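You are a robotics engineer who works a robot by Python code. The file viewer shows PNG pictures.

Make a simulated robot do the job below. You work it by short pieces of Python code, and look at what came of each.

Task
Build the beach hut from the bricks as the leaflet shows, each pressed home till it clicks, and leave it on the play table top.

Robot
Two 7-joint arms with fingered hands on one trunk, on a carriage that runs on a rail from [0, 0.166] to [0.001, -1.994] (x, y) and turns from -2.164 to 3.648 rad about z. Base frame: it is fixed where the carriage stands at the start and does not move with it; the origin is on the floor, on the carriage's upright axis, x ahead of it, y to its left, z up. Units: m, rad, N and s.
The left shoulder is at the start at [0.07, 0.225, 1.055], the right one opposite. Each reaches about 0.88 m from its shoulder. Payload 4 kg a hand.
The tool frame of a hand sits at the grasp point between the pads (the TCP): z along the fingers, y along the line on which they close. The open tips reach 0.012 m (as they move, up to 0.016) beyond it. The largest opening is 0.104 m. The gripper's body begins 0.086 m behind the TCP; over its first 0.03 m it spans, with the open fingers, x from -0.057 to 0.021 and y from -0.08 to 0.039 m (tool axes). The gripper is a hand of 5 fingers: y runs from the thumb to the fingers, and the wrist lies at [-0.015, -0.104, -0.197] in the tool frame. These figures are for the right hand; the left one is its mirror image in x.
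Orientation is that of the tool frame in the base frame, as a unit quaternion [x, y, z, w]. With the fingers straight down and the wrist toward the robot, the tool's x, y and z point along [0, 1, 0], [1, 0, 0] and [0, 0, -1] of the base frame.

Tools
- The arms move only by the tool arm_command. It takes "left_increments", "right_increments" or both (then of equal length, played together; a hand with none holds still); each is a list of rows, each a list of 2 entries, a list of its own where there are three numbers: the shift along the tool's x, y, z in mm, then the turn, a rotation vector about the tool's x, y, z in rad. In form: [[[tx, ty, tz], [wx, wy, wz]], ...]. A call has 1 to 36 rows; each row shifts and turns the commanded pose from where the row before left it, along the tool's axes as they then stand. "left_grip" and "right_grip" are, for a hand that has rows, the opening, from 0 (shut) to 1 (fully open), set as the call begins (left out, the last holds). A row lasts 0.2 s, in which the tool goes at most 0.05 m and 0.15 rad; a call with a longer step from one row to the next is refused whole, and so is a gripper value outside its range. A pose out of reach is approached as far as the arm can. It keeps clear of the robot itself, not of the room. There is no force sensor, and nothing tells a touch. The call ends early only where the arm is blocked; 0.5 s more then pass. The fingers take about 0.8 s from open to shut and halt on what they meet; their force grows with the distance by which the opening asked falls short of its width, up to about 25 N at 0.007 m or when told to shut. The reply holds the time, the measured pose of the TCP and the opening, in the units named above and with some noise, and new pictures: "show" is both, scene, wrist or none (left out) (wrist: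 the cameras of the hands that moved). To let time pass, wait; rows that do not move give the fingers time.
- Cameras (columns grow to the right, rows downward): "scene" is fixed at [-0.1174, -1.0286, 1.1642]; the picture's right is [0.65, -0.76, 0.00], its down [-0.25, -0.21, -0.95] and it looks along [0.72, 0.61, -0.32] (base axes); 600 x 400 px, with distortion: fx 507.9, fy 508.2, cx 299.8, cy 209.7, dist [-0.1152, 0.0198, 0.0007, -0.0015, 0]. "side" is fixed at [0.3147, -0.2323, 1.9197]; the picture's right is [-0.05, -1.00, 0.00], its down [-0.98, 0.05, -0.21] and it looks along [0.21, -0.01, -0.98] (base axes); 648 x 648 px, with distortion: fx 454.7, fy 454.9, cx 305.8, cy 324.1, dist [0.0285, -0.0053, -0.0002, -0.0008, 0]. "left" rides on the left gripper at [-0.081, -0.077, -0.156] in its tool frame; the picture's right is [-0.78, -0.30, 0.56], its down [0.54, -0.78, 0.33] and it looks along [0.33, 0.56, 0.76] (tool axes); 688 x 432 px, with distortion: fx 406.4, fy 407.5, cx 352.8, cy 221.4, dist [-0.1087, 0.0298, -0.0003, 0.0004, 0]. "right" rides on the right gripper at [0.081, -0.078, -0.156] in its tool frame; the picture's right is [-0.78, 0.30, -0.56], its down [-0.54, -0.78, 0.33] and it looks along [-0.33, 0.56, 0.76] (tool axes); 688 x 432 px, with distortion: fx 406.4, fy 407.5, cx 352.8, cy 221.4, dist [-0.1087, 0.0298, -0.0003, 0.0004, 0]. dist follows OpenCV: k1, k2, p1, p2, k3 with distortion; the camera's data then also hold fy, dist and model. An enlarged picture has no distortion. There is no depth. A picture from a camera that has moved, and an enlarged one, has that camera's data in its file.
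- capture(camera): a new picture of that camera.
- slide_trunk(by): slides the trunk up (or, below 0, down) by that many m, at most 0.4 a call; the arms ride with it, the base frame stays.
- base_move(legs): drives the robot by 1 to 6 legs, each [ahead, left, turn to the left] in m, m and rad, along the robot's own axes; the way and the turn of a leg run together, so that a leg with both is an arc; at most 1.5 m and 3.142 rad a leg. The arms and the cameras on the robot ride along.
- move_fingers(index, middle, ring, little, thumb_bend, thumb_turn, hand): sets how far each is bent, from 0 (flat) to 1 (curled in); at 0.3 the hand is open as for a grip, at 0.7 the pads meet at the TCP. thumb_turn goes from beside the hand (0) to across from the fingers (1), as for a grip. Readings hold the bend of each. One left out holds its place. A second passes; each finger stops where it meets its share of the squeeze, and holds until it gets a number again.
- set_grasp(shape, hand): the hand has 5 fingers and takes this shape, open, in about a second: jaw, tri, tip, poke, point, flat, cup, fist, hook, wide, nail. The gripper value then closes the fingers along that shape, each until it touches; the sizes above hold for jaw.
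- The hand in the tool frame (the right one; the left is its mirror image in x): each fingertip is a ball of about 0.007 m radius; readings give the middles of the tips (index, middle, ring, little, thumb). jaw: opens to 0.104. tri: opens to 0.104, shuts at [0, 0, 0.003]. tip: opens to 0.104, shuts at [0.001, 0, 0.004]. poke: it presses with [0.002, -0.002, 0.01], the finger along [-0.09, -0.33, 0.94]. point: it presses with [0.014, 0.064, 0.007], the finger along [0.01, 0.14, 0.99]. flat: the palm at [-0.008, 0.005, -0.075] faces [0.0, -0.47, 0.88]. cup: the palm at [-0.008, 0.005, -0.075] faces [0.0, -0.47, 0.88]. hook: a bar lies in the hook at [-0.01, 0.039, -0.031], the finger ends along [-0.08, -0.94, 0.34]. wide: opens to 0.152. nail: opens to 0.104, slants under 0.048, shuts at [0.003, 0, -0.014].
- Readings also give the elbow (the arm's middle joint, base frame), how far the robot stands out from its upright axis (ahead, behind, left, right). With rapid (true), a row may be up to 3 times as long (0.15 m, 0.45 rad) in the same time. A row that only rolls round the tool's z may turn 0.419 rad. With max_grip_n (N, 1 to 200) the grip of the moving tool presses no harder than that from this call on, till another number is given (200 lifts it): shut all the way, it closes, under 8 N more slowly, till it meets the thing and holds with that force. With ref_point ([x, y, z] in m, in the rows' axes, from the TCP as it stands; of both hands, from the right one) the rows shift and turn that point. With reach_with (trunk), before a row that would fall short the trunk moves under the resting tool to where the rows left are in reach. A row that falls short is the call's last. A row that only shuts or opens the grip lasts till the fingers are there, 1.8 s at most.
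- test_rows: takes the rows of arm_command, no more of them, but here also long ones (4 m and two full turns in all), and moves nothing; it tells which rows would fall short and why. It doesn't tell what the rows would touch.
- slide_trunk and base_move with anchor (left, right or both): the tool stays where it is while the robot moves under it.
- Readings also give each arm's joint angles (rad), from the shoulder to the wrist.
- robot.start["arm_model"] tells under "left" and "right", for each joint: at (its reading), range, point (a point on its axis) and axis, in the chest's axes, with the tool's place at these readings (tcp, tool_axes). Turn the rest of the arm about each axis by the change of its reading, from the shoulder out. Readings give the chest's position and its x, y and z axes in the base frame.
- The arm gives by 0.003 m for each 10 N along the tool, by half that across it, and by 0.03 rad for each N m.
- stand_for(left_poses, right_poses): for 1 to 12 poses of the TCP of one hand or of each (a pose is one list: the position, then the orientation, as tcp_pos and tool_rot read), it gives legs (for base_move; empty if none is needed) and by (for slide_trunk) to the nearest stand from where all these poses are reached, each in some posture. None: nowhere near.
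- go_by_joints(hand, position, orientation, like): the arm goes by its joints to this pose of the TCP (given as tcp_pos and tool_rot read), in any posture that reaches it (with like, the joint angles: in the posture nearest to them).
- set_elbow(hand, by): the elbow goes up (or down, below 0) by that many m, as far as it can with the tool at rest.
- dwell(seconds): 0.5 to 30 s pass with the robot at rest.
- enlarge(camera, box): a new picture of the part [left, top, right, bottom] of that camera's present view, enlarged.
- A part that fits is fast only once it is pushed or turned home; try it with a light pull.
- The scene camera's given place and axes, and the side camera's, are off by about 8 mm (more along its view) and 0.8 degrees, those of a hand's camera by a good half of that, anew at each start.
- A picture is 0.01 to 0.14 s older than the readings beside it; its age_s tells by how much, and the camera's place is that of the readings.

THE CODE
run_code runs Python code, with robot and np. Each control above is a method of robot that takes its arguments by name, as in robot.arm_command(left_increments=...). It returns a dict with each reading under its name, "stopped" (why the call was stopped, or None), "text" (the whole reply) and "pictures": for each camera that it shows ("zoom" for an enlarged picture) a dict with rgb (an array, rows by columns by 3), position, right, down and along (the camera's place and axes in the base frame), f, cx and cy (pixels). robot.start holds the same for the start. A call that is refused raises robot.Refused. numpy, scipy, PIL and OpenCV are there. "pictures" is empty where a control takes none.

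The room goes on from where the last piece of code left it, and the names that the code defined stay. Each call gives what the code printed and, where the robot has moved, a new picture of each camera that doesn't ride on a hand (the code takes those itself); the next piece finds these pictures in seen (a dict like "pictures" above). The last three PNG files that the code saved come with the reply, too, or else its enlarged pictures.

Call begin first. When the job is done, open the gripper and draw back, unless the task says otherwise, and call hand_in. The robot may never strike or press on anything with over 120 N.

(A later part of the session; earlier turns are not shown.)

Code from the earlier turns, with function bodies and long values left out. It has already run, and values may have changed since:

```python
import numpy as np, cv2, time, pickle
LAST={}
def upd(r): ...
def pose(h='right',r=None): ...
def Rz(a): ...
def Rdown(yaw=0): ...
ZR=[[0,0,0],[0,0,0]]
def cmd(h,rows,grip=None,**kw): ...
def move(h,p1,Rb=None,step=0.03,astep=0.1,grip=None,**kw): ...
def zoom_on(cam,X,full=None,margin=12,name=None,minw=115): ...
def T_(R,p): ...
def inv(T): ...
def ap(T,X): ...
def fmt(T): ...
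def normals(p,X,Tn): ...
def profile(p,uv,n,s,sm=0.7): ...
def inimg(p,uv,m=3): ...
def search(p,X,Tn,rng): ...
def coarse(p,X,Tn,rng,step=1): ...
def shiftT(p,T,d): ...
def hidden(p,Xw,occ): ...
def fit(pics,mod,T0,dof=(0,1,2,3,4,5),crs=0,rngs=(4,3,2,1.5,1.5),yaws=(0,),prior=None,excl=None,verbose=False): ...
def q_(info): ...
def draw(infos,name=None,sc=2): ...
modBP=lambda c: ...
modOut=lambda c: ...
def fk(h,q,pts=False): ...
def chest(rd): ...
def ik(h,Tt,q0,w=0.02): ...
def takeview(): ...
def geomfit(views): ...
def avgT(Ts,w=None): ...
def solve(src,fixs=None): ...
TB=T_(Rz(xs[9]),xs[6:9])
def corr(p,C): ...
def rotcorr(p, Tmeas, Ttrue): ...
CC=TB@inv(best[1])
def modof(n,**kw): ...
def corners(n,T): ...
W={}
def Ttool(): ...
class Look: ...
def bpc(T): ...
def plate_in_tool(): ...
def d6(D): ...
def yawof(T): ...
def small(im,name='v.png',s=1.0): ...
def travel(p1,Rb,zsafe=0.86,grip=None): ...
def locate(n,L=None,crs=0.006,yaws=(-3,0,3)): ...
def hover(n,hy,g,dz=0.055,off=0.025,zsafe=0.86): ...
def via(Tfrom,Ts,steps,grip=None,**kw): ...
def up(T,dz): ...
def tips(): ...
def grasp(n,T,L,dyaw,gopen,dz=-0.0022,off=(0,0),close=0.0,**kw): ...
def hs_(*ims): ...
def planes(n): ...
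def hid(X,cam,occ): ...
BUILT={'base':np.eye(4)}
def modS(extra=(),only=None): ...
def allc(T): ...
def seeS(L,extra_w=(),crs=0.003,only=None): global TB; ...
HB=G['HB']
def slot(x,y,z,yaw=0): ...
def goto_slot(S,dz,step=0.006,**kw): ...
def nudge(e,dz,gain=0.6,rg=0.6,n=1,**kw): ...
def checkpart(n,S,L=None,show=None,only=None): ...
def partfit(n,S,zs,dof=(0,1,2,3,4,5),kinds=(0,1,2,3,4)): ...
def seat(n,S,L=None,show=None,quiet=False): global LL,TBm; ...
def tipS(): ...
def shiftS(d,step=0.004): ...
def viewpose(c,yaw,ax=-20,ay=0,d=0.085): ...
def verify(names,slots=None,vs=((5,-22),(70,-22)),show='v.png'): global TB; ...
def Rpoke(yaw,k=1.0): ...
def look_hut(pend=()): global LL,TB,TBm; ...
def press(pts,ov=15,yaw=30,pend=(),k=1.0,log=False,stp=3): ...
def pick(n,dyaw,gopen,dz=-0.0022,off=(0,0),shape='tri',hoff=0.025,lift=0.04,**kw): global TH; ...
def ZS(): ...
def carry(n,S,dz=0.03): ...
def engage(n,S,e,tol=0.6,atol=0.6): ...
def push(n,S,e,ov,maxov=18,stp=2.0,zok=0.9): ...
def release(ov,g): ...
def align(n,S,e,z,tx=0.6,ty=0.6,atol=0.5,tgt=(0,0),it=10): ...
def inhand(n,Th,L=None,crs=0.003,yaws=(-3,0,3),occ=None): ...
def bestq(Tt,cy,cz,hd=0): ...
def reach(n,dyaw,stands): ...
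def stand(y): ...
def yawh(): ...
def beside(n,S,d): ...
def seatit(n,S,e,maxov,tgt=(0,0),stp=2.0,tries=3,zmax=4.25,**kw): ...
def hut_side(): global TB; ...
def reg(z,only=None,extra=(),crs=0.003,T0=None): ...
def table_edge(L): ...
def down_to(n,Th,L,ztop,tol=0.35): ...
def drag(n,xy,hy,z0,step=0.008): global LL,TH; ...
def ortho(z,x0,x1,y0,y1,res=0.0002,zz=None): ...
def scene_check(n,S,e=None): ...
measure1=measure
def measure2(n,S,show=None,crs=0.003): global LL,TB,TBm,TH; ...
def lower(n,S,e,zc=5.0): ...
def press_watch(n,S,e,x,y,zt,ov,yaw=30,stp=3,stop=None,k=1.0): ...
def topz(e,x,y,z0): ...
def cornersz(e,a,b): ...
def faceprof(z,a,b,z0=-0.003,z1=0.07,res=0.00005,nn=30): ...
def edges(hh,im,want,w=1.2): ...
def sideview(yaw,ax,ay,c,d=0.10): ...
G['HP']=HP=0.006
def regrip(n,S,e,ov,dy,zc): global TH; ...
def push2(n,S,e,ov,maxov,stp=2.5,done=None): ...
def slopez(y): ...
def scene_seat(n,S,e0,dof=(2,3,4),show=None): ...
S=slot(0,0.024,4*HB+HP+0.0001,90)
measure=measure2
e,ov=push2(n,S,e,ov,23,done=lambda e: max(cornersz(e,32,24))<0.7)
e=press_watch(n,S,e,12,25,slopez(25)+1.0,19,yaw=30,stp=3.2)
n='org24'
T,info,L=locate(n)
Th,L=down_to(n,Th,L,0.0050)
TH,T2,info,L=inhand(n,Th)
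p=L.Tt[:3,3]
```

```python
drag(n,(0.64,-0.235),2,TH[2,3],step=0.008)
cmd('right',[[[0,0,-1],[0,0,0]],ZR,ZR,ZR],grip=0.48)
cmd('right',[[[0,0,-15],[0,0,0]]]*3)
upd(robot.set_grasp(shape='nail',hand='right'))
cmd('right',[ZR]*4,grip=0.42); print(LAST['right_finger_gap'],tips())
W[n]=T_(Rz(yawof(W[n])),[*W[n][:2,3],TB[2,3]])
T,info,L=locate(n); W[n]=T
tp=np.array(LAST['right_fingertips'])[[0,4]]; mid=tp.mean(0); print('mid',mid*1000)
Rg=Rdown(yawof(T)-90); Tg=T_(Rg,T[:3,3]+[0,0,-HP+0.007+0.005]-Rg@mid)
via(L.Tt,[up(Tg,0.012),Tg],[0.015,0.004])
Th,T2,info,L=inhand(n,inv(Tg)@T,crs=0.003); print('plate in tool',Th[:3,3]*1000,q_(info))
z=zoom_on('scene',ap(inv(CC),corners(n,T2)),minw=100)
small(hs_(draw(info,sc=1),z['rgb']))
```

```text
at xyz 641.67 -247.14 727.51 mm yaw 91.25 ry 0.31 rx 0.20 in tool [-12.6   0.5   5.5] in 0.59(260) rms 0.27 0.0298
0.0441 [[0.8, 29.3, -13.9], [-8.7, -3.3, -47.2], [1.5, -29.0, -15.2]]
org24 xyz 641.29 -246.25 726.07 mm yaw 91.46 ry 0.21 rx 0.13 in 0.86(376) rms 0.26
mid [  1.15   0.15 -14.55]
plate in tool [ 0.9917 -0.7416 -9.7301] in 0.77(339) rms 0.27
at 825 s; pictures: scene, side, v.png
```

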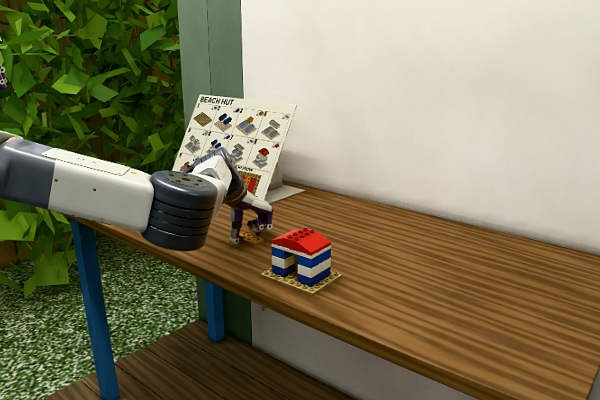

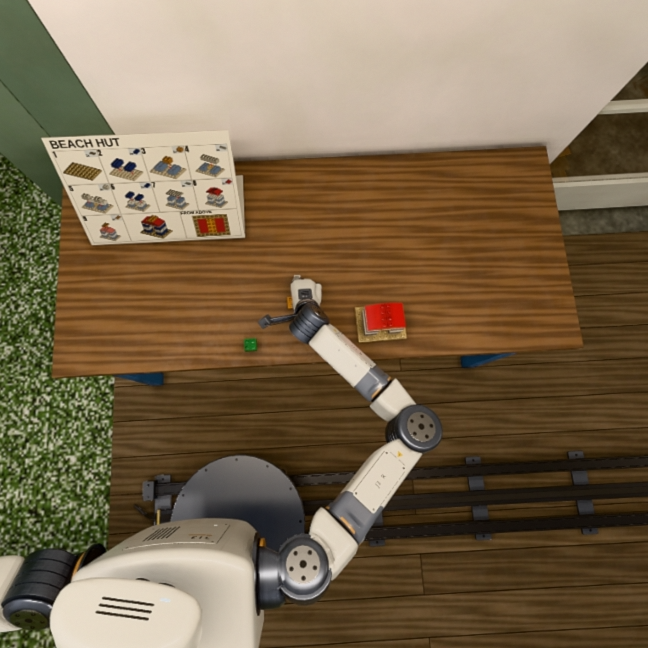

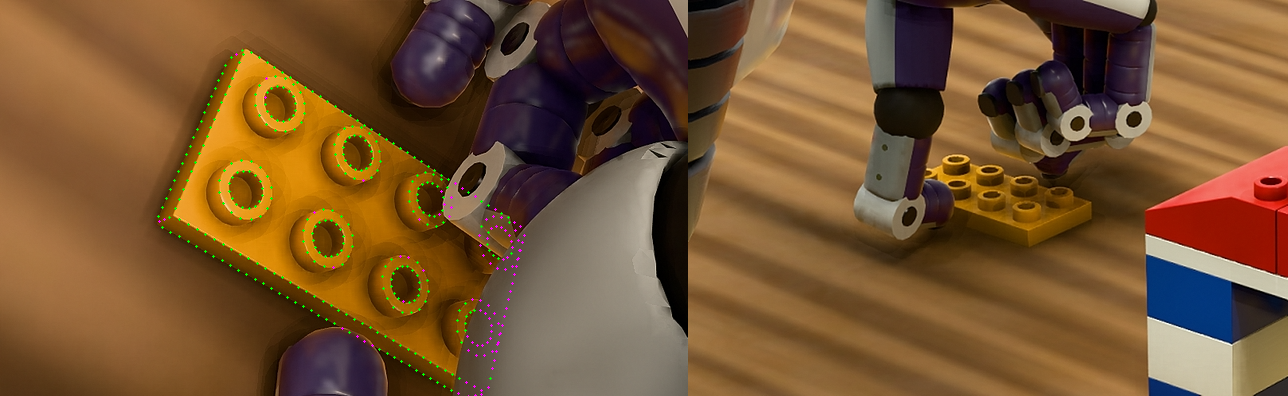

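```python
for k in range(8):
    z0=Th[2,3]; cmd('right',[[[(Th[0,3]-mid[0])*500,(Th[1,3]-mid[1])*500,1.2],[0,0,0]],ZR]); Th,T2,info,L=inhand(n,T_(np.eye(3),[0,0,-0.0008])@Th,crs=0.002,yaws=(0,))
    print((Th[:3,3]*1000).round(2),LAST['chest axes'][0][2],tips())
    if (z0-Th[2,3])*1000<0.4 and Th[2,3]<-0.0115: break
cmd('right',[ZR]*8,grip=0.0,max_grip_n=5)
TH,T2,info,L=inhand(n,Th,crs=0.005,yaws=range(-8,9,2)); print('closed',fmt(T2),d6(TH@inv(Th)),q_(info),LAST['right_finger_gap'],tips())
cmd('right',[[[0,0,-4],[0,0,0]]]*2+[ZR]*3)
TH,T2,info2,L=inhand(n,TH,crs=0.005,yaws=range(-8,9,2)); print('lifted',fmt(T2),d6(TH@inv(Th)),q_(info2),LAST['right_finger_gap'],tips())
z=zoom_on('scene',ap(inv(CC),corners(n,T2)),minw=100)
small(hs_(draw(info2,sc=1),z['rgb']))
```

```text
[  1.49  -0.06 -10.59] 0.0 [[0.8, 29.3, -13.9], [-8.7, -3.3, -47.2], [1.5, -29.0, -15.2]]
[  1.72   0.09 -11.68] 0.0 [[0.8, 29.3, -13.9], [-8.7, -3.3, -47.2], [1.5, -29.0, -15.2]]
[  1.75   0.09 -12.74] 0.0 [[0.8, 29.3, -13.9], [-8.7, -3.3, -47.2], [1.5, -29.0, -15.2]]
[  1.61  -0.01 -13.33] 0.0002 [[0.8, 29.3, -13.9], [-8.7, -3.3, -47.2], [1.5, -29.0, -15.2]]
[  0.58  -0.42 -13.56] 0.0004 [[0.8, 29.3, -13.9], [-8.7, -3.3, -47.2], [0.8, -30.2, -15.3]]
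closed xyz 636.73 -246.16 726.54 mm yaw 93.06 ry 0.22 rx 0.19 [-0.01 -4.34  0.13 -0.06 -0.06 -1.57] in 0.67(295) rms 0.29 0.0262 [[3.7, 15.7, -13.5], [-9.3, -3.2, -54.0], [1.8, -25.3, -14.0]]
lifted xyz 637.15 -245.77 731.63 mm yaw 93.76 ry 4.00 rx -0.59 [-0.81 -4.18  1.27 -1.04 -3.73 -2.33] in 0.70(309) rms 0.28 0.0249 [[3.7, 15.7, -13.5], [-9.0, -3.2, -57.5], [0.8, -25.9, -14.0]]
at 831 s; pictures: scene, side, v.png
```

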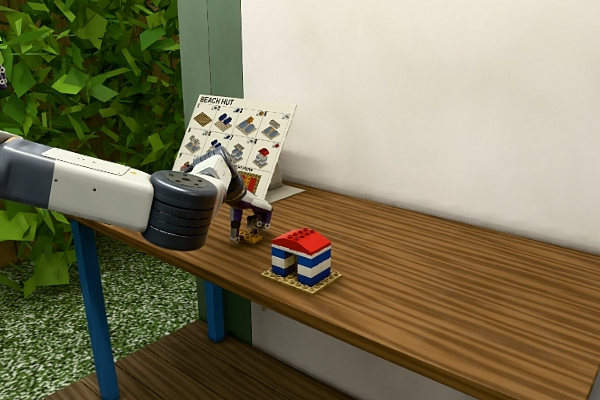

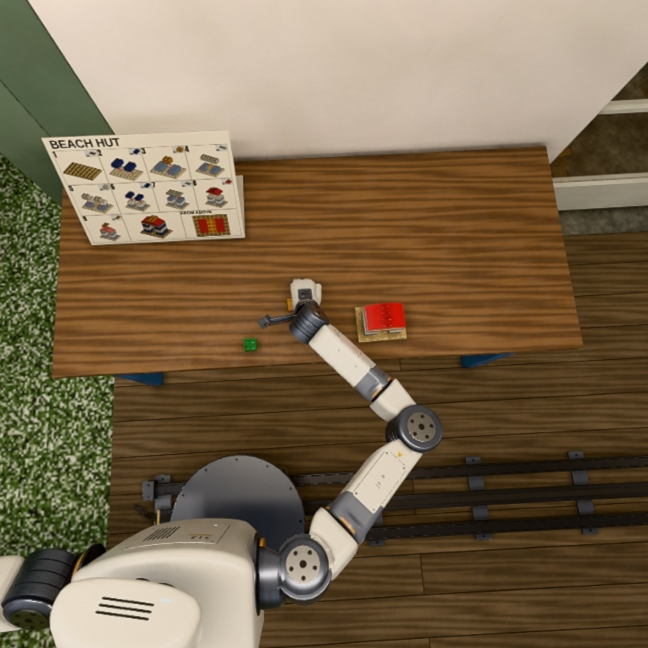

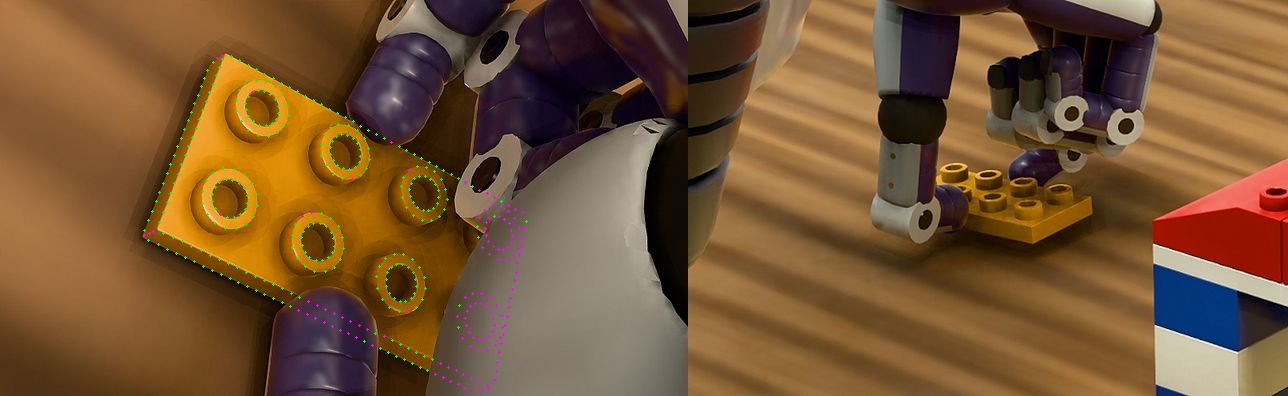

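```python
def hold(tag):
    global TH
    TH,T2,info,L=inhand(n,TH,crs=0.004,yaws=range(-6,7,2)); print(tag,fmt(T2),'in tool',(TH[:3,3]*1000).round(1),d6(TH@inv(Th))[3:],q_(info),LAST['right_finger_gap']); return T2,info,L
for k in range(2):
    upd(robot.dwell(seconds=1.5)); T2,info,L=hold('wait')
p,R=pose(); move('right',p+[0,0,0.006],R,step=0.003); T2,info,L=hold('up')
p,R=pose(); move('right',p+[-0.03,0,0],Rdown(45),step=0.006,astep=0.07); T2,info,L=hold('turn')
z=zoom_on('scene',ap(inv(CC),corners(n,T2)),minw=100)
small(hs_(draw(info,sc=1),z['rgb']))
```

```text
wait xyz 637.17 -245.77 731.57 mm yaw 93.76 ry 3.99 rx -0.61 in tool [  0.6  -4.9 -12.2] [-1.06 -3.71 -2.33] in 0.71(312) rms 0.28 0.0249
wait xyz 637.16 -245.77 731.52 mm yaw 93.77 ry 3.98 rx -0.62 in tool [  0.6  -4.9 -12.2] [-1.06 -3.7  -2.33] in 0.72(315) rms 0.28 0.0249
up xyz 636.68 -247.42 737.21 mm yaw 93.76 ry 4.14 rx -0.50 in tool [  0.7  -4.9 -12.3] [-1.02 -3.92 -2.32] in 0.68(300) rms 0.26 0.0249
turn xyz 608.39 -249.55 736.91 mm yaw 137.84 ry 7.44 rx -2.53 in tool [  0.8  -5.1 -11.5] [-2.84 -7.21 -2.72] in 0.67(296) rms 0.29 0.0248
at 838 s; pictures: scene, side, v.png
```

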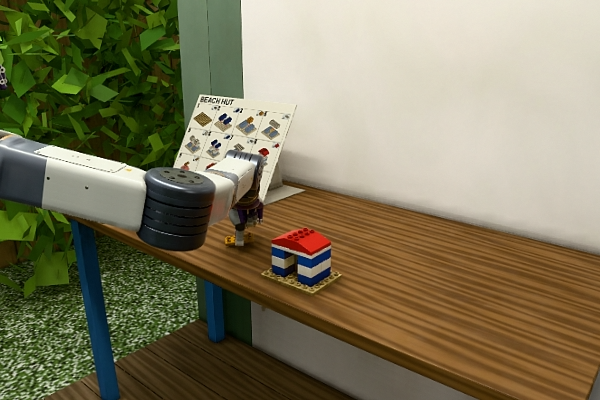

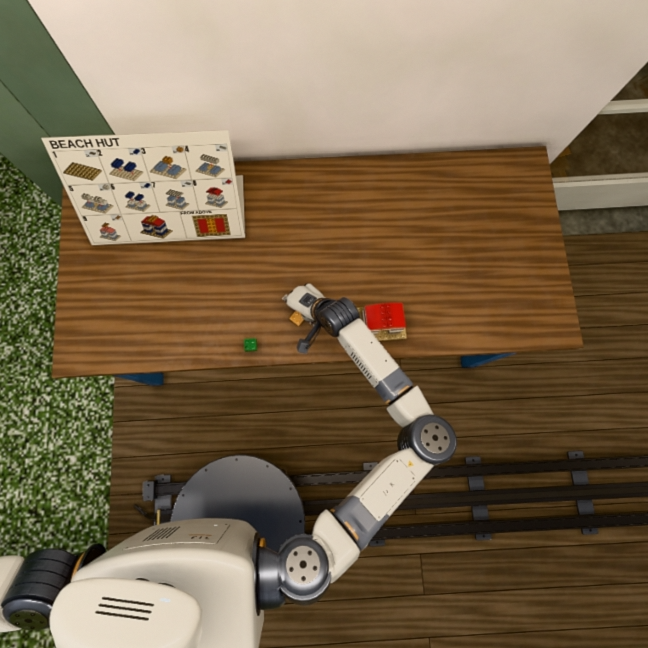

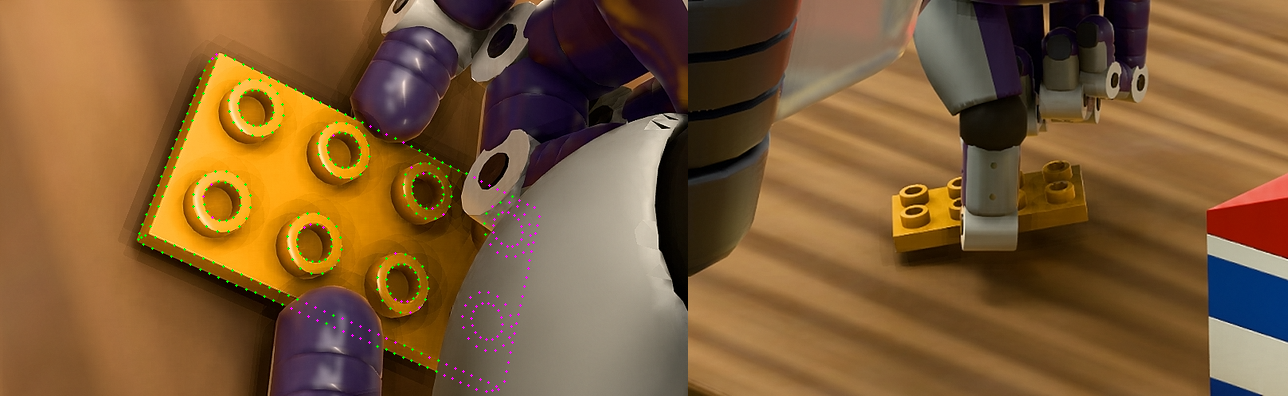

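```python
cmd('right',[[[0,0,2.5],[0,0,0]]]*4+[ZR]*2); T2,info,L=hold('down')
for k in range(3):
    if abs(T2[2,3]-TB[2,3])<0.0012 and abs(T2[2,0])<0.03: break
    cmd('right',[[[0,0,1.0],[0,0,0]],ZR]); T2,info,L=hold('down')
cmd('right',[ZR]*5,grip=0.44); cmd('right',[[[0,0,-5],[0,0,0]]]*2+[[[0,0,-20],[0,0,0]]]*2)
W[n]=T_(Rz(yawof(T2)),[*T2[:2,3],TB[2,3]])
upd(robot.set_grasp(shape='tri',hand='right'))
hover(n,yawof(W[n])-90,0.56,zsafe=0.78)
T,info,L=locate(n); W[n]=T
Tg,Th,L=grasp(n,T,L,-90,0.46,dz=0.013-HP,off=(-0.012,0))
Th,L=down_to(n,Th,L,0.0050)
cmd('right',[ZR]*6,grip=0.22,max_grip_n=4)
TH,T2,info,L=inhand(n,Th); print('caged',d6(TH@inv(Th)),LAST['right_finger_gap'],tips(),q_(info)); W[n]=T2
for xy,hy in [((0.585,-0.24),70),((0.55,-0.235),90),((0.52,-0.235),90)]:
    drag(n,xy,hy,TH[2,3],step=0.007)
```

```text
down xyz 608.37 -250.48 727.93 mm yaw 137.65 ry 0.30 rx -2.56 in tool [  0.2  -4.9 -11.5] [-2.73 -0.02 -2.48] in 0.70(307) rms 0.28 0.0249
down xyz 608.41 -250.37 727.78 mm yaw 137.68 ry 0.28 rx -1.82 in tool [  0.1  -4.7 -11.6] [-2.   -0.   -2.51] in 0.69(305) rms 0.28 0.0251
org24 xyz 608.71 -250.33 725.94 mm yaw 137.79 ry 0.08 rx 0.06 in 0.98(432) rms 0.27
before closing [-0.37 -0.2   0.98  0.12  0.04 -0.13] in 0.97(424) rms 0.26
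part in tool [12.2 -0.1  5.3]
caged [ 0.   -0.52  0.14 -0.07 -0.02  0.46] 0.0271 [[8.7, 20.2, 3.6], [-8.4, 20.3, 3.3], [0.2, -22.1, 2.7]] in 0.87(384) rms 0.28
at xyz 575.32 -235.48 726.41 mm yaw 158.96 ry 0.18 rx 0.21 in tool [11.8 -0.2  5.7] in 0.89(392) rms 0.28 0.0261
at xyz 537.36 -234.84 727.14 mm yaw 178.65 ry 0.15 rx 0.14 in tool [11.5  0.   5.7] in 0.88(388) rms 0.28 0.0261
at xyz 508.26 -235.73 727.71 mm yaw 179.62 ry 0.22 rx 0.16 in tool [11.2 -0.3  6. ] in 0.87(380) rms 0.30 0.0261
at 855 s; pictures: scene, side, v.png
```

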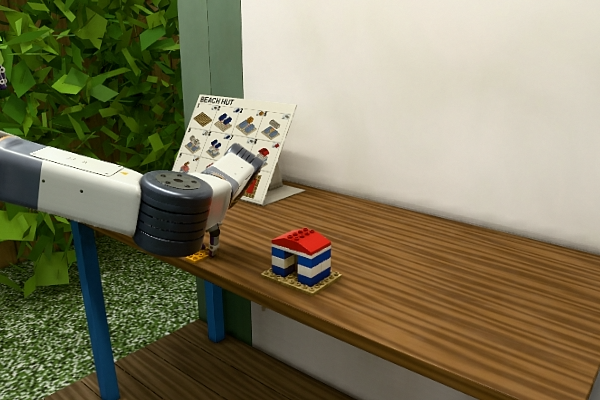

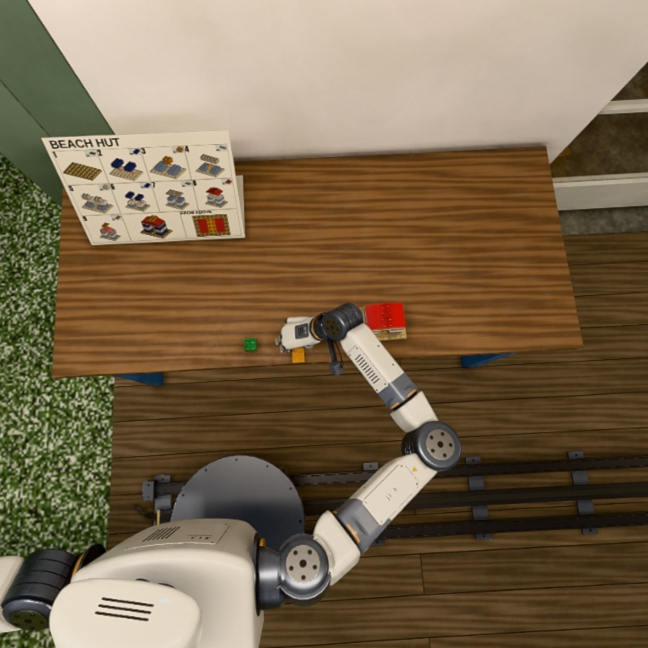

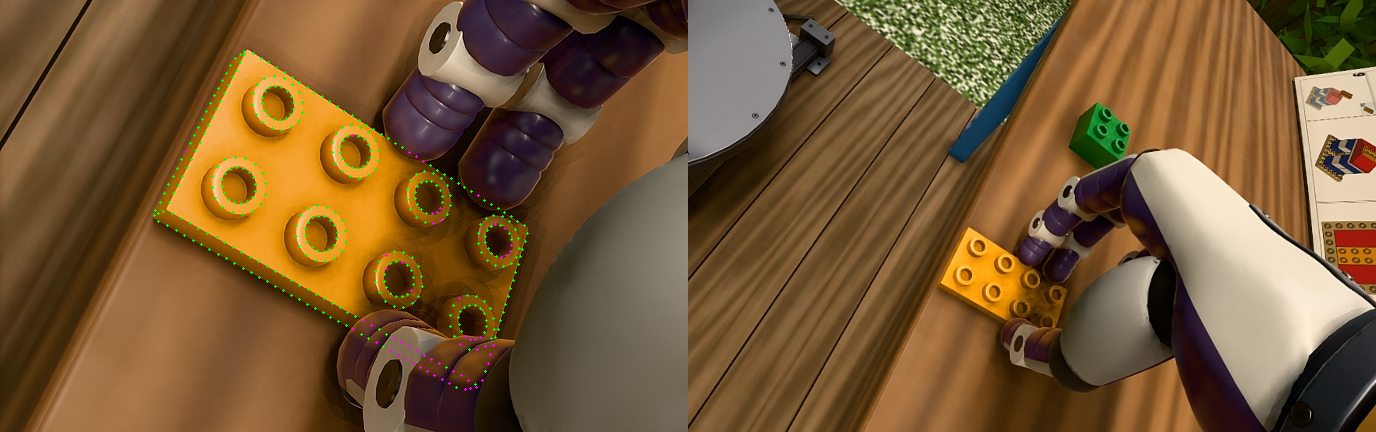

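```python
Lp=Look().Tt[:3,3]
drag(n,(Lp[0]+0.4855-W[n][0,3],Lp[1]),90,TH[2,3],step=0.005)
cmd('right',[[[0,0,-0.7],[0,0,0]],ZR,ZR,ZR],grip=0.46)
cmd('right',[[[0,0,-5],[0,0,0]]]*2+[[[0,0,-15],[0,0,0]]]*2)
upd(robot.set_grasp(shape='tip',hand='right')); cmd('right',[ZR]*4,grip=0.46)
W[n]=T_(Rz(yawof(W[n])),[*W[n][:2,3],TB[2,3]])
T,info,L=locate(n,crs=0.004); W[n]=T; print(tips())
Tg,Th,L=grasp(n,T,L,-90,0.46,dz=0.006,off=(0.0205,0))
print('TCP',L.Tt[:3,3],Th[:3,3]*1000)
cmd('right',[[[(Th[0,3]+0.0205)*600,Th[1,3]*600,3],[0,0,0]],ZR]); Th,T2,info,L=inhand(n,T_(np.eye(3),[0,0,-0.003])@Th,crs=0.003,yaws=(0,))
Th,L=down_to(n,Th,L,0.0,tol=0.45); print('TCP',L.Tt[:3,3],LAST['chest axes'][0][2])
Th,T2,info,L=inhand(n,Th,L)
z=zoom_on('scene',ap(inv(CC),corners(n,T2)),minw=100)
small(hs_(draw(info,sc=1),z['rgb']))
```

```text
at xyz 486.50 -234.92 726.30 mm yaw -179.83 ry 0.13 rx 0.11 in tool [10.9 -0.3  5.9] in 0.86(376) rms 0.27 0.0261
org24 xyz 486.65 -234.31 726.70 mm yaw -179.93 ry 0.08 rx 0.04 in 0.94(413) rms 0.25
[[-0.4, 31.0, 4.0], [-9.0, -4.0, -47.4], [0.5, -31.0, 3.1]]
before closing [ 0.03  0.89  1.01 -0.1  -0.09 -0.05] in 0.52(230) rms 0.27
TCP [ 0.4651 -0.2346  0.7323] [-20.5224  -0.9131   4.9946]
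part in tool [-20.8   0.2  -0.3]
TCP [ 0.4661 -0.2346  0.7274] 0.0
at 866 s; pictures: scene, side, v.png
```

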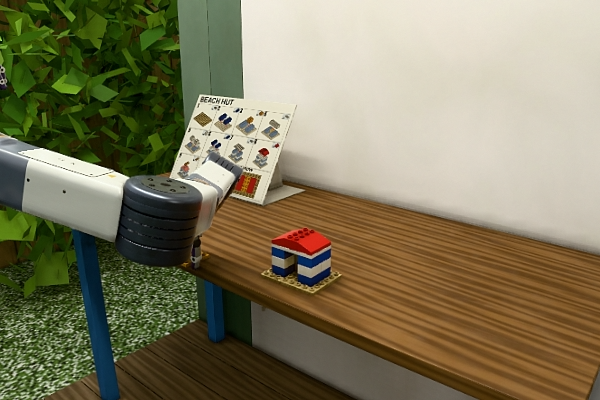

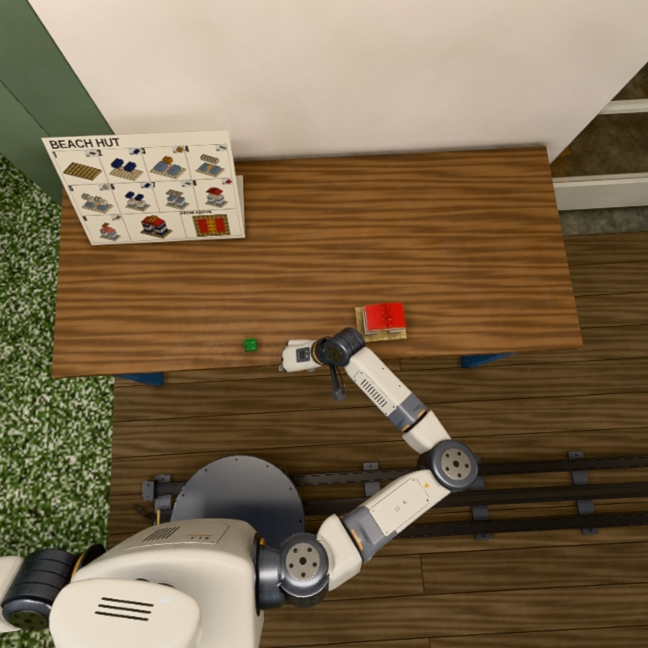

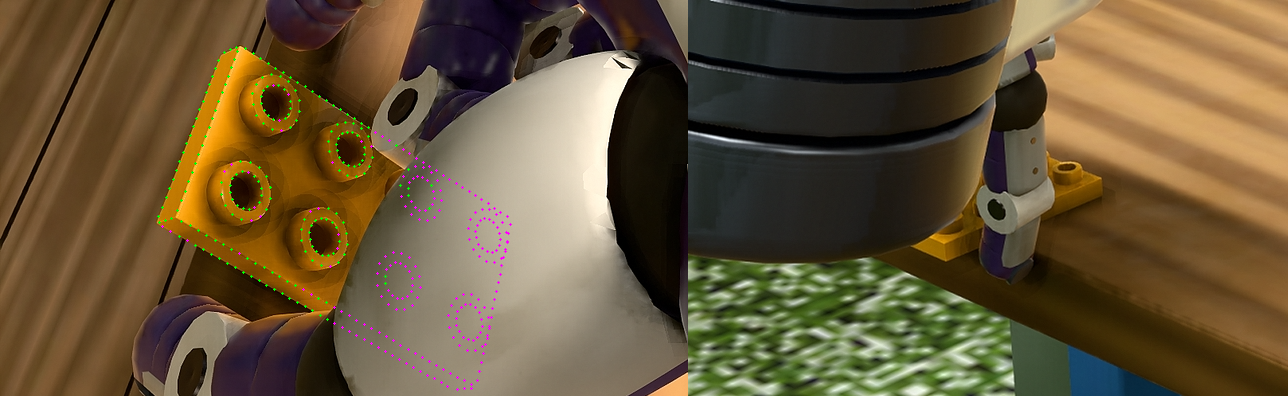

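```python
cmd('right',[ZR]*4,grip=0.35,max_grip_n=10)
cmd('right',[ZR]*7,grip=0.0,max_grip_n=10)
TH=Th; T2,info,L=hold('closed'); print(tips())
assert abs(TH[2,3]-Th[2,3])<0.002 and abs(T2[2,0])<0.06
cmd('right',[[[0,0,-2],[0,0,0]]]*2+[ZR]*3); T2,info,L=hold('lifted')
assert abs(TH[2,3]-Th[2,3])<0.003
p,R=pose(); move('right',p+[0,0,0.006],R,step=0.003); move('right',p+[0.07,0,0.012],R,step=0.012); T2,info,L=hold('in')
p,R=pose(); move('right',p+[0.02,0,0],Rdown(60),step=0.01,astep=0.08); move('right',p+[0.03,0,0],Rdown(90),step=0.01,astep=0.08); T2,info,L=hold('turned')
z=zoom_on('scene',ap(inv(CC),corners(n,T2)),minw=100)
small(hs_(draw(info,sc=1),z['rgb']))
```

```text
closed xyz 487.28 -234.75 728.26 mm yaw 178.91 ry 0.07 rx 1.03 in tool [-21.1  -0.2  -0.8] [0.81 0.17 1.13] in 0.45(199) rms 0.30 0.0261
[[0.2, 20.8, 4.5], [-9.1, -3.3, -57.0], [-0.1, -21.9, 2.7]]
lifted xyz 486.56 -234.97 731.04 mm yaw -179.85 ry 0.12 rx 0.28 in tool [-21.5   0.1  -0.6] [ 0.01  0.11 -0.12] in 0.44(195) rms 0.29 0.0243
in xyz 557.24 -235.44 743.64 mm yaw -179.45 ry 0.06 rx 0.09 in tool [-21.5   0.2  -0.7] [-0.05  0.06 -0.49] in 0.41(179) rms 0.29 0.0239
turned xyz 588.41 -234.72 744.90 mm yaw -179.53 ry 0.08 rx -0.08 in tool [-21.6   0.2  -0.6] [-0.08  0.09 -0.51] in 0.43(187) rms 0.29 0.0239
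at 877 s; pictures: scene, side, v.png
```

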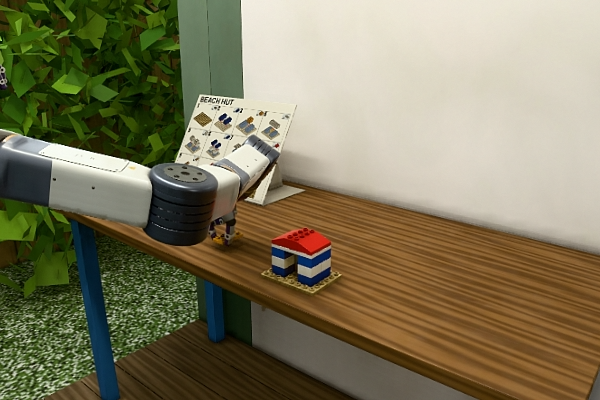

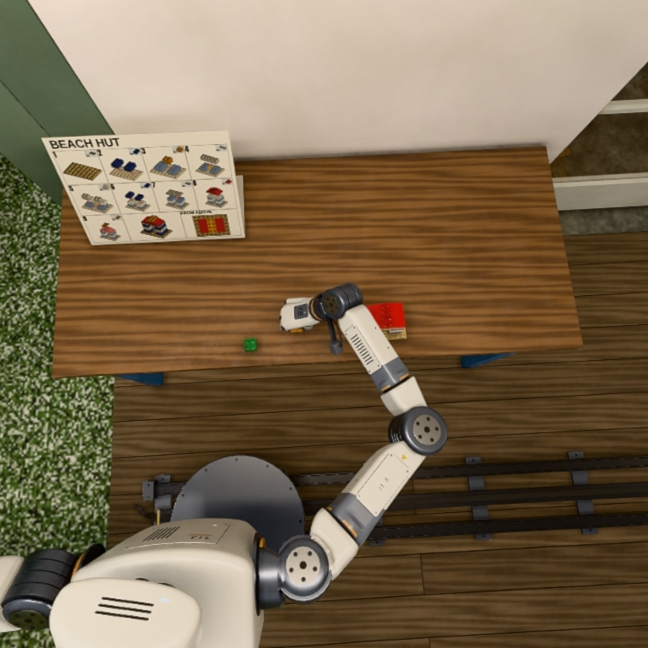

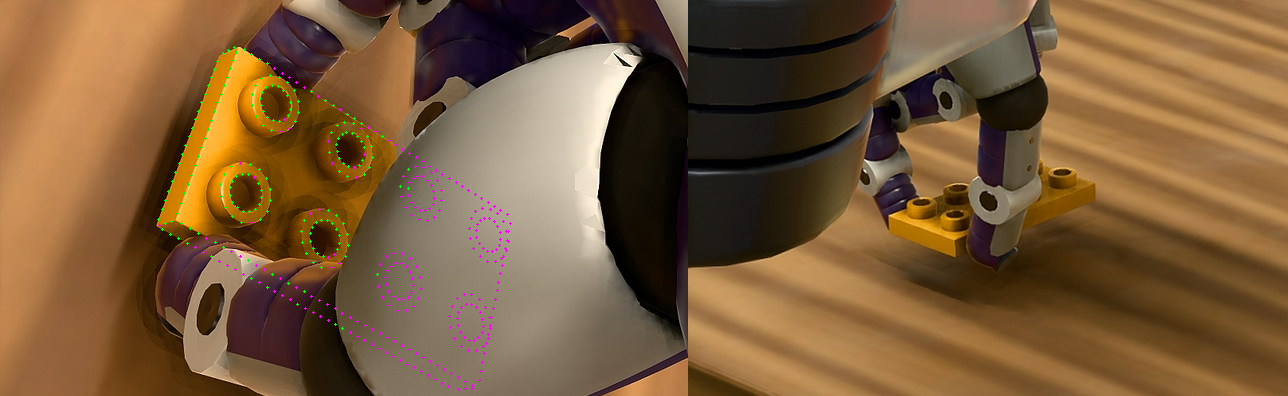

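```python
S=slot(0,0,4*HB+2*HP+0.0001,180)
measure=measure1
e=carry(n,S,dz=0.03); print(LAST['right_joint angles'],LAST['right_elbow'])
goto_slot(S,0.013); e=measure(n,S,'v1.png')
try: e2=measure2(n,S,'v.png')
except Exception as ex: print(ex)
```

```text
hand yaw -268.8
off [-0.68  0.69 31.3  -1.66  0.55 -1.13] hand [-21.5   0.1  -1. ] hut [ 572. -461.  727.] 1.8 in 0.43 0.87
[1.388, 1.047, -1.196, 0.977, 2.019, -1.745, -1.585] [0.2533, -0.5114, 1.0076]
off [-0.18  0.34 11.77  1.45 -0.14  0.43] hand [-21.5   0.1  -0.6] hut [ 572. -461.  727.] 1.6 in 0.44 0.86
off2 [ 0.46  1.13 10.4   1.77  0.23  0.61] hand [-22.2   0.8   0.8] in 0.39 0.63 hut 0.86 0.84 lean 0.0
at 882 s; pictures: scene, side, v1.png, v.png
```

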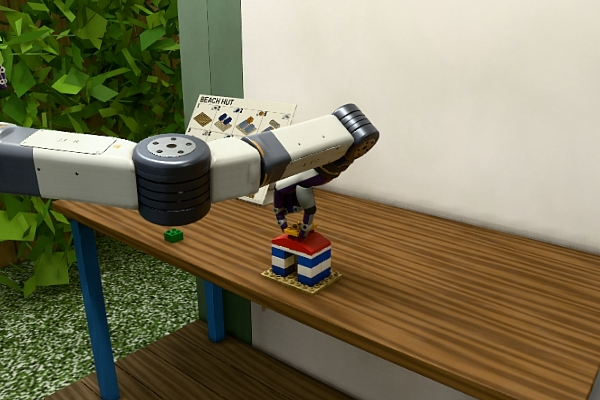

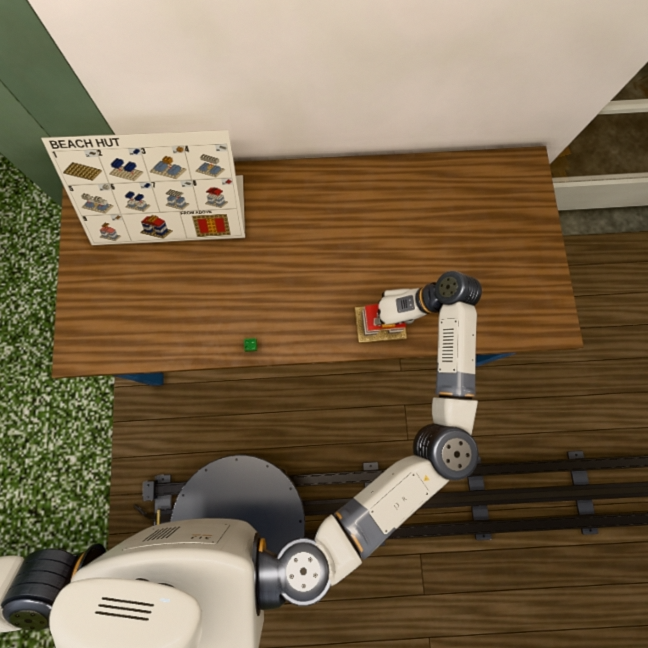

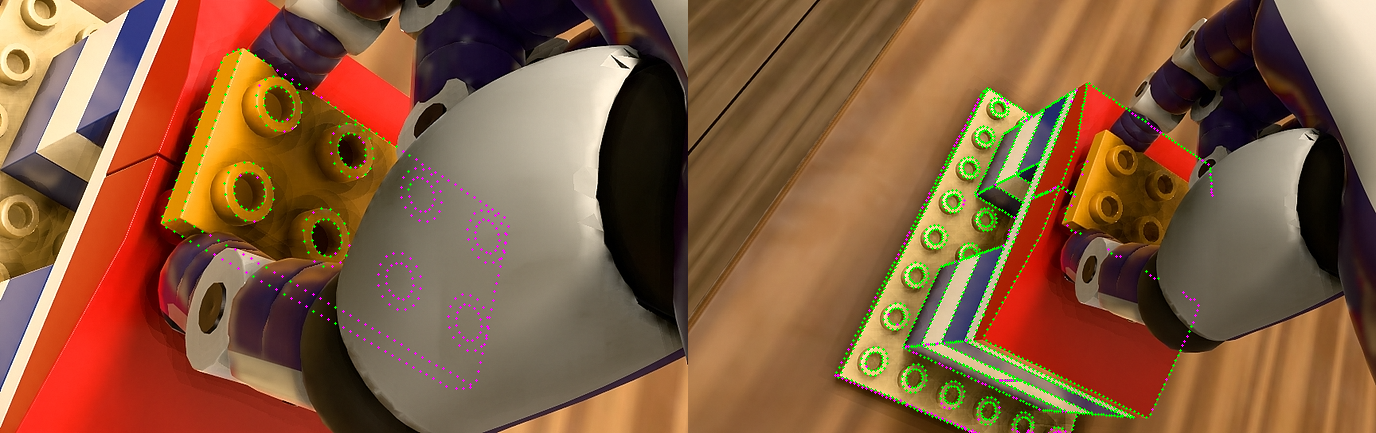

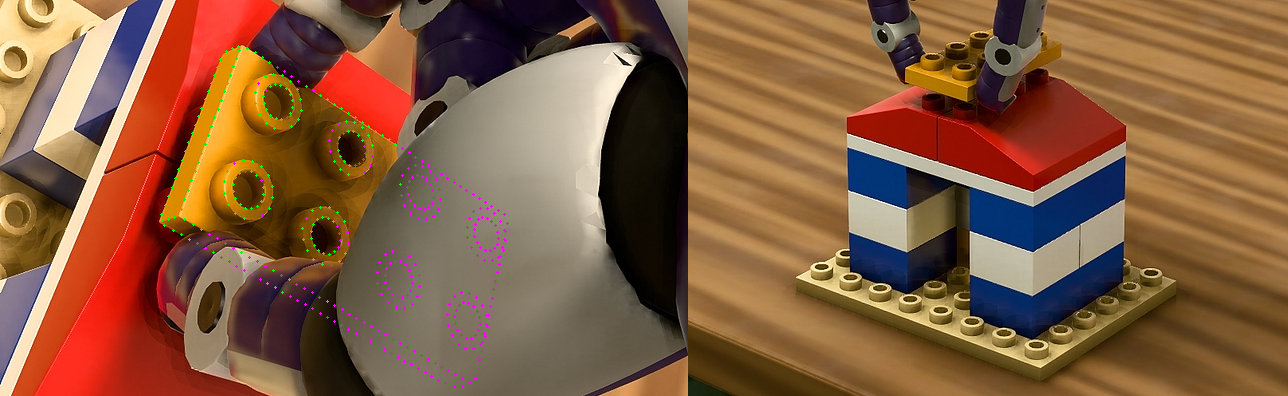

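```python
measure=measure2; e=e2
for t in range(3):
    e=align(n,S,e,6.2,tx=0.4,ty=0.4,atol=0.55)
    e,ov=lower(n,S,e)
    if e[2]<4.05 and np.hypot(e[0],e[1])<0.5 and abs(e[5])<0.6: print('engaged'); break
    print('not engaged'); nudge(e,3.5,gain=0,rg=0); e=measure(n,S)
```

```text
off2 [ 0.02  0.11  6.77  0.08 -0.3   0.01] hand [-22.    0.5   0.3] in 0.43 0.63 hut 0.88 0.86 lean 0.0001
off2 [ 0.27  0.33  5.46  0.2  -0.17  0.15] hand [-22.2   0.7   0.6] in 0.44 0.66 hut 0.88 0.86 lean 0.0
off2 [-0.35 -0.08  4.64  0.23 -0.24  0.23] hand [-22.    0.7   0.3] in 0.42 0.61 hut 0.88 0.87 lean 0.0
off2 [-0.21 -0.1   4.54  0.13 -0.68  0.11] hand [-22.    0.6   0.1] in 0.43 0.58 hut 0.88 0.85 lean 0.0
not engaged
off2 [-0.26  0.25  5.82  0.26 -0.03  0.35] hand [-22.2   0.9   0.7] in 0.44 0.63 hut 0.87 0.86 lean 0.0001
off2 [ 0.67  0.94  4.94 -0.43 -0.15  4.44] hand [-22.2   2.5   0.5] in 0.44 0.67 hut 0.89 0.85 lean -0.0001
off2 [ 0.2   0.45  4.71 -0.02 -0.09  2.82] hand [-21.8   1.9   0.4] in 0.44 0.66 hut 0.87 0.87 lean 0.0001
not engaged
off2 [ 0.17 -0.33  6.88 -0.09  0.05  0.23] hand [-21.8   0.9   0.7] in 0.43 0.64 hut 0.88 0.86 lean 0.0
off2 [-0.8  -0.34  6.2   0.15  0.26 -1.39] hand [-21.5   0.2   0.6] in 0.43 0.62 hut 0.88 0.85 lean 0.0
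off2 [-0.16  0.33  4.87  0.16  0.23 -1.38] hand [-21.6   0.2   0.7] in 0.42 0.61 hut 0.87 0.85 lean 0.0
off2 [-0.17  0.46  4.53 -0.28  0.08 -1.1 ] hand [-21.6   0.4   0.4] in 0.43 0.62 hut 0.87 0.85 lean 0.0001
not engaged
off2 [ 0.15  0.16  6.32 -0.02  0.07  0.14] hand [-22.1   1.    0.8] in 0.43 0.64 hut 0.87 0.86 lean 0.0001
at 889 s; pictures: scene, side, v.png
```

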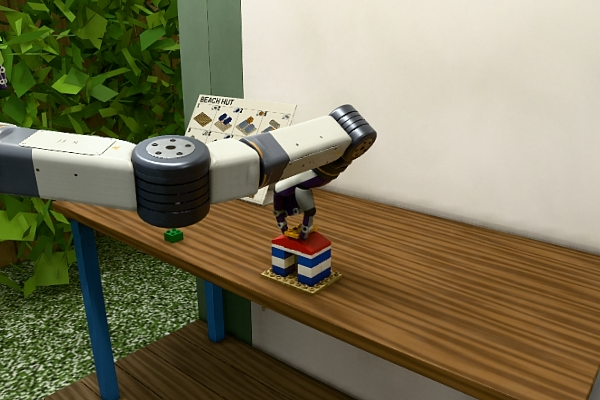

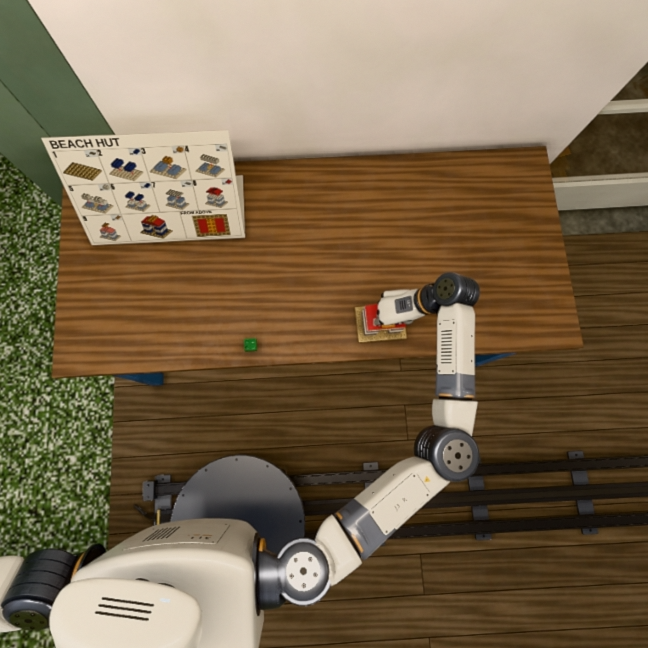

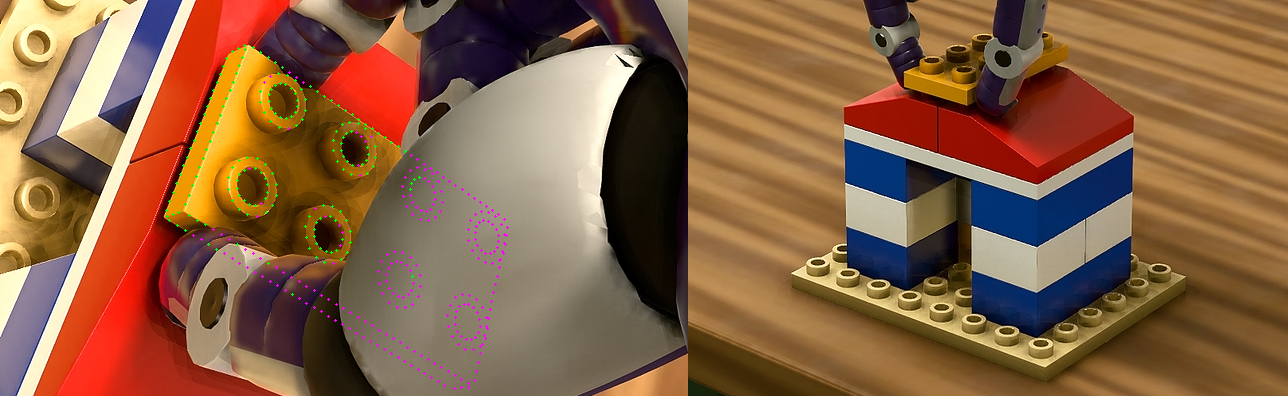

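```python
ok=False
for t in range(6):
    e=align(n,S,e,5.6,tx=0.35,ty=0.35,atol=0.5)
    bad=False
    for k in range(4):
        z0=e[2]; nudge(e,-1.1,gain=0.4 if z0>5.1 else 0,rg=0); e=measure(n,S,'v.png')
        if np.hypot(e[0],e[1])>0.75 or abs(e[5])>1.0: bad=True; break
        if z0-e[2]<0.3 and e[2]<5.0: break
    if not bad and np.hypot(e[0],e[1])<0.42 and abs(e[5])<0.5 and e[2]<4.8: ok=True; break
    print('again'); nudge(e,max(1.0,5.8-e[2])+0.6*k,gain=0,rg=0); e=measure(n,S)
print(ok,cornersz(e,32,16))
if ok:
    for k in range(2):
        nudge(e,-1.2,gain=0,rg=0); e=measure(n,S,'v.png'); print(cornersz(e,32,16))
```

```text
off2 [ 0.22  0.13  5.83 -0.15  0.05  0.19] hand [-22.1   0.9   0.6] in 0.43 0.64 hut 0.88 0.87 lean 0.0
off2 [ 0.05 -0.06  5.09 -0.18  0.1   0.21] hand [-21.9   0.7   0.3] in 0.45 0.62 hut 0.89 0.86 lean 0.0
off2 [-0.27 -0.16  4.54 -0.12 -0.32  0.08] hand [-21.9   0.7   0.1] in 0.44 0.62 hut 0.88 0.87 lean 0.0001
off2 [-0.12 -0.    4.3  -0.08 -0.62  0.06] hand [-22.1   0.8   0.2] in 0.42 0.62 hut 0.87 0.86 lean 0.0003
True [3.93, 3.98, 4.67, 4.62]
off2 [-0.19  0.03  4.29  0.01 -0.7   0.05] hand [-22.1   0.7   0.2] in 0.43 0.64 hut 0.87 0.86 lean 0.0004
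[3.9, 3.9, 4.68, 4.68]
off2 [-0.23 -0.01  4.28  0.12 -0.74  0.08] hand [-22.1   0.6   0.1] in 0.43 0.66 hut 0.85 0.86 lean 0.0006
[3.9, 3.83, 4.66, 4.73]
at 892 s; pictures: scene, side, v.png
```

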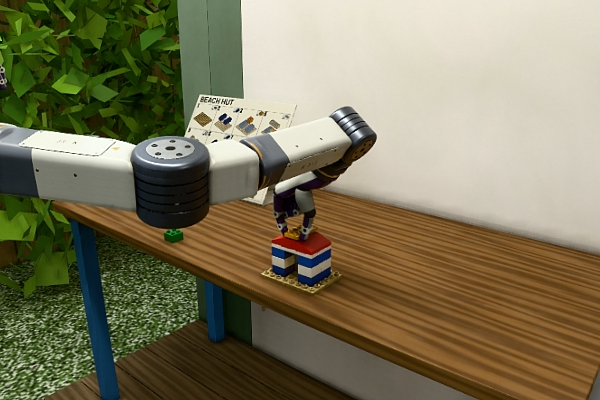

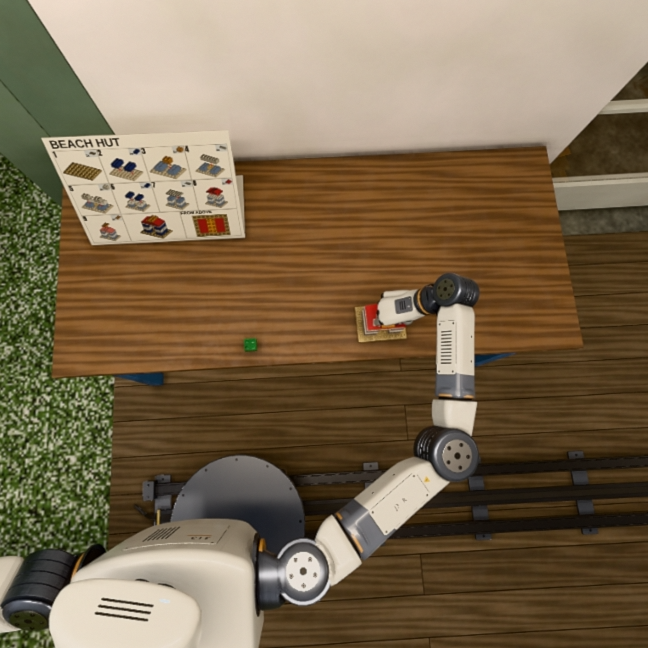

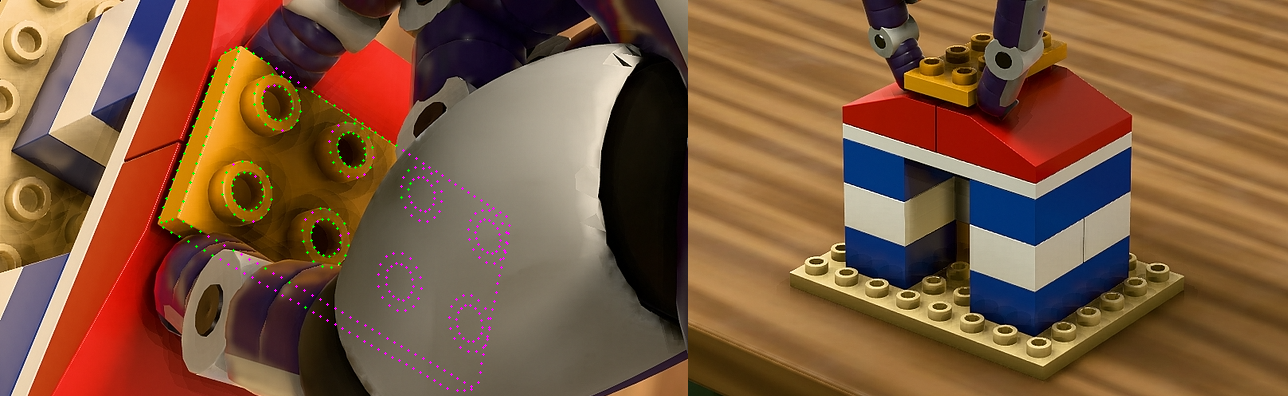

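```python
nudge(e,2.6,gain=0,rg=0); e=measure(n,S)
cmd('right',[ZR]*6,grip=0.46); shiftS([0,0,12],0.004); shiftS([0,0,28],0.014)
Sx=up(S,0.004)
look_hut([(n,Sx)]); TH=inv(LL.Tt)@TBm@Sx; e=measure(n,S,'v.png'); print(cornersz(e,32,16))
```

```text
off2 [-0.07  0.06  4.17  0.14 -0.8   0.03] hand [-22.1   0.5   0.2] in 0.43 0.65 hut 0.88 0.86 lean 0.0001
off2 [-0.06  0.01  4.16  0.17 -0.81  0.03] hand [-21.6   0.9  39.1] in 0.73 0.89 hut 0.90 0.85 lean -0.0001
[3.76, 3.66, 4.56, 4.66]
at 896 s; pictures: scene, side, v.png
```

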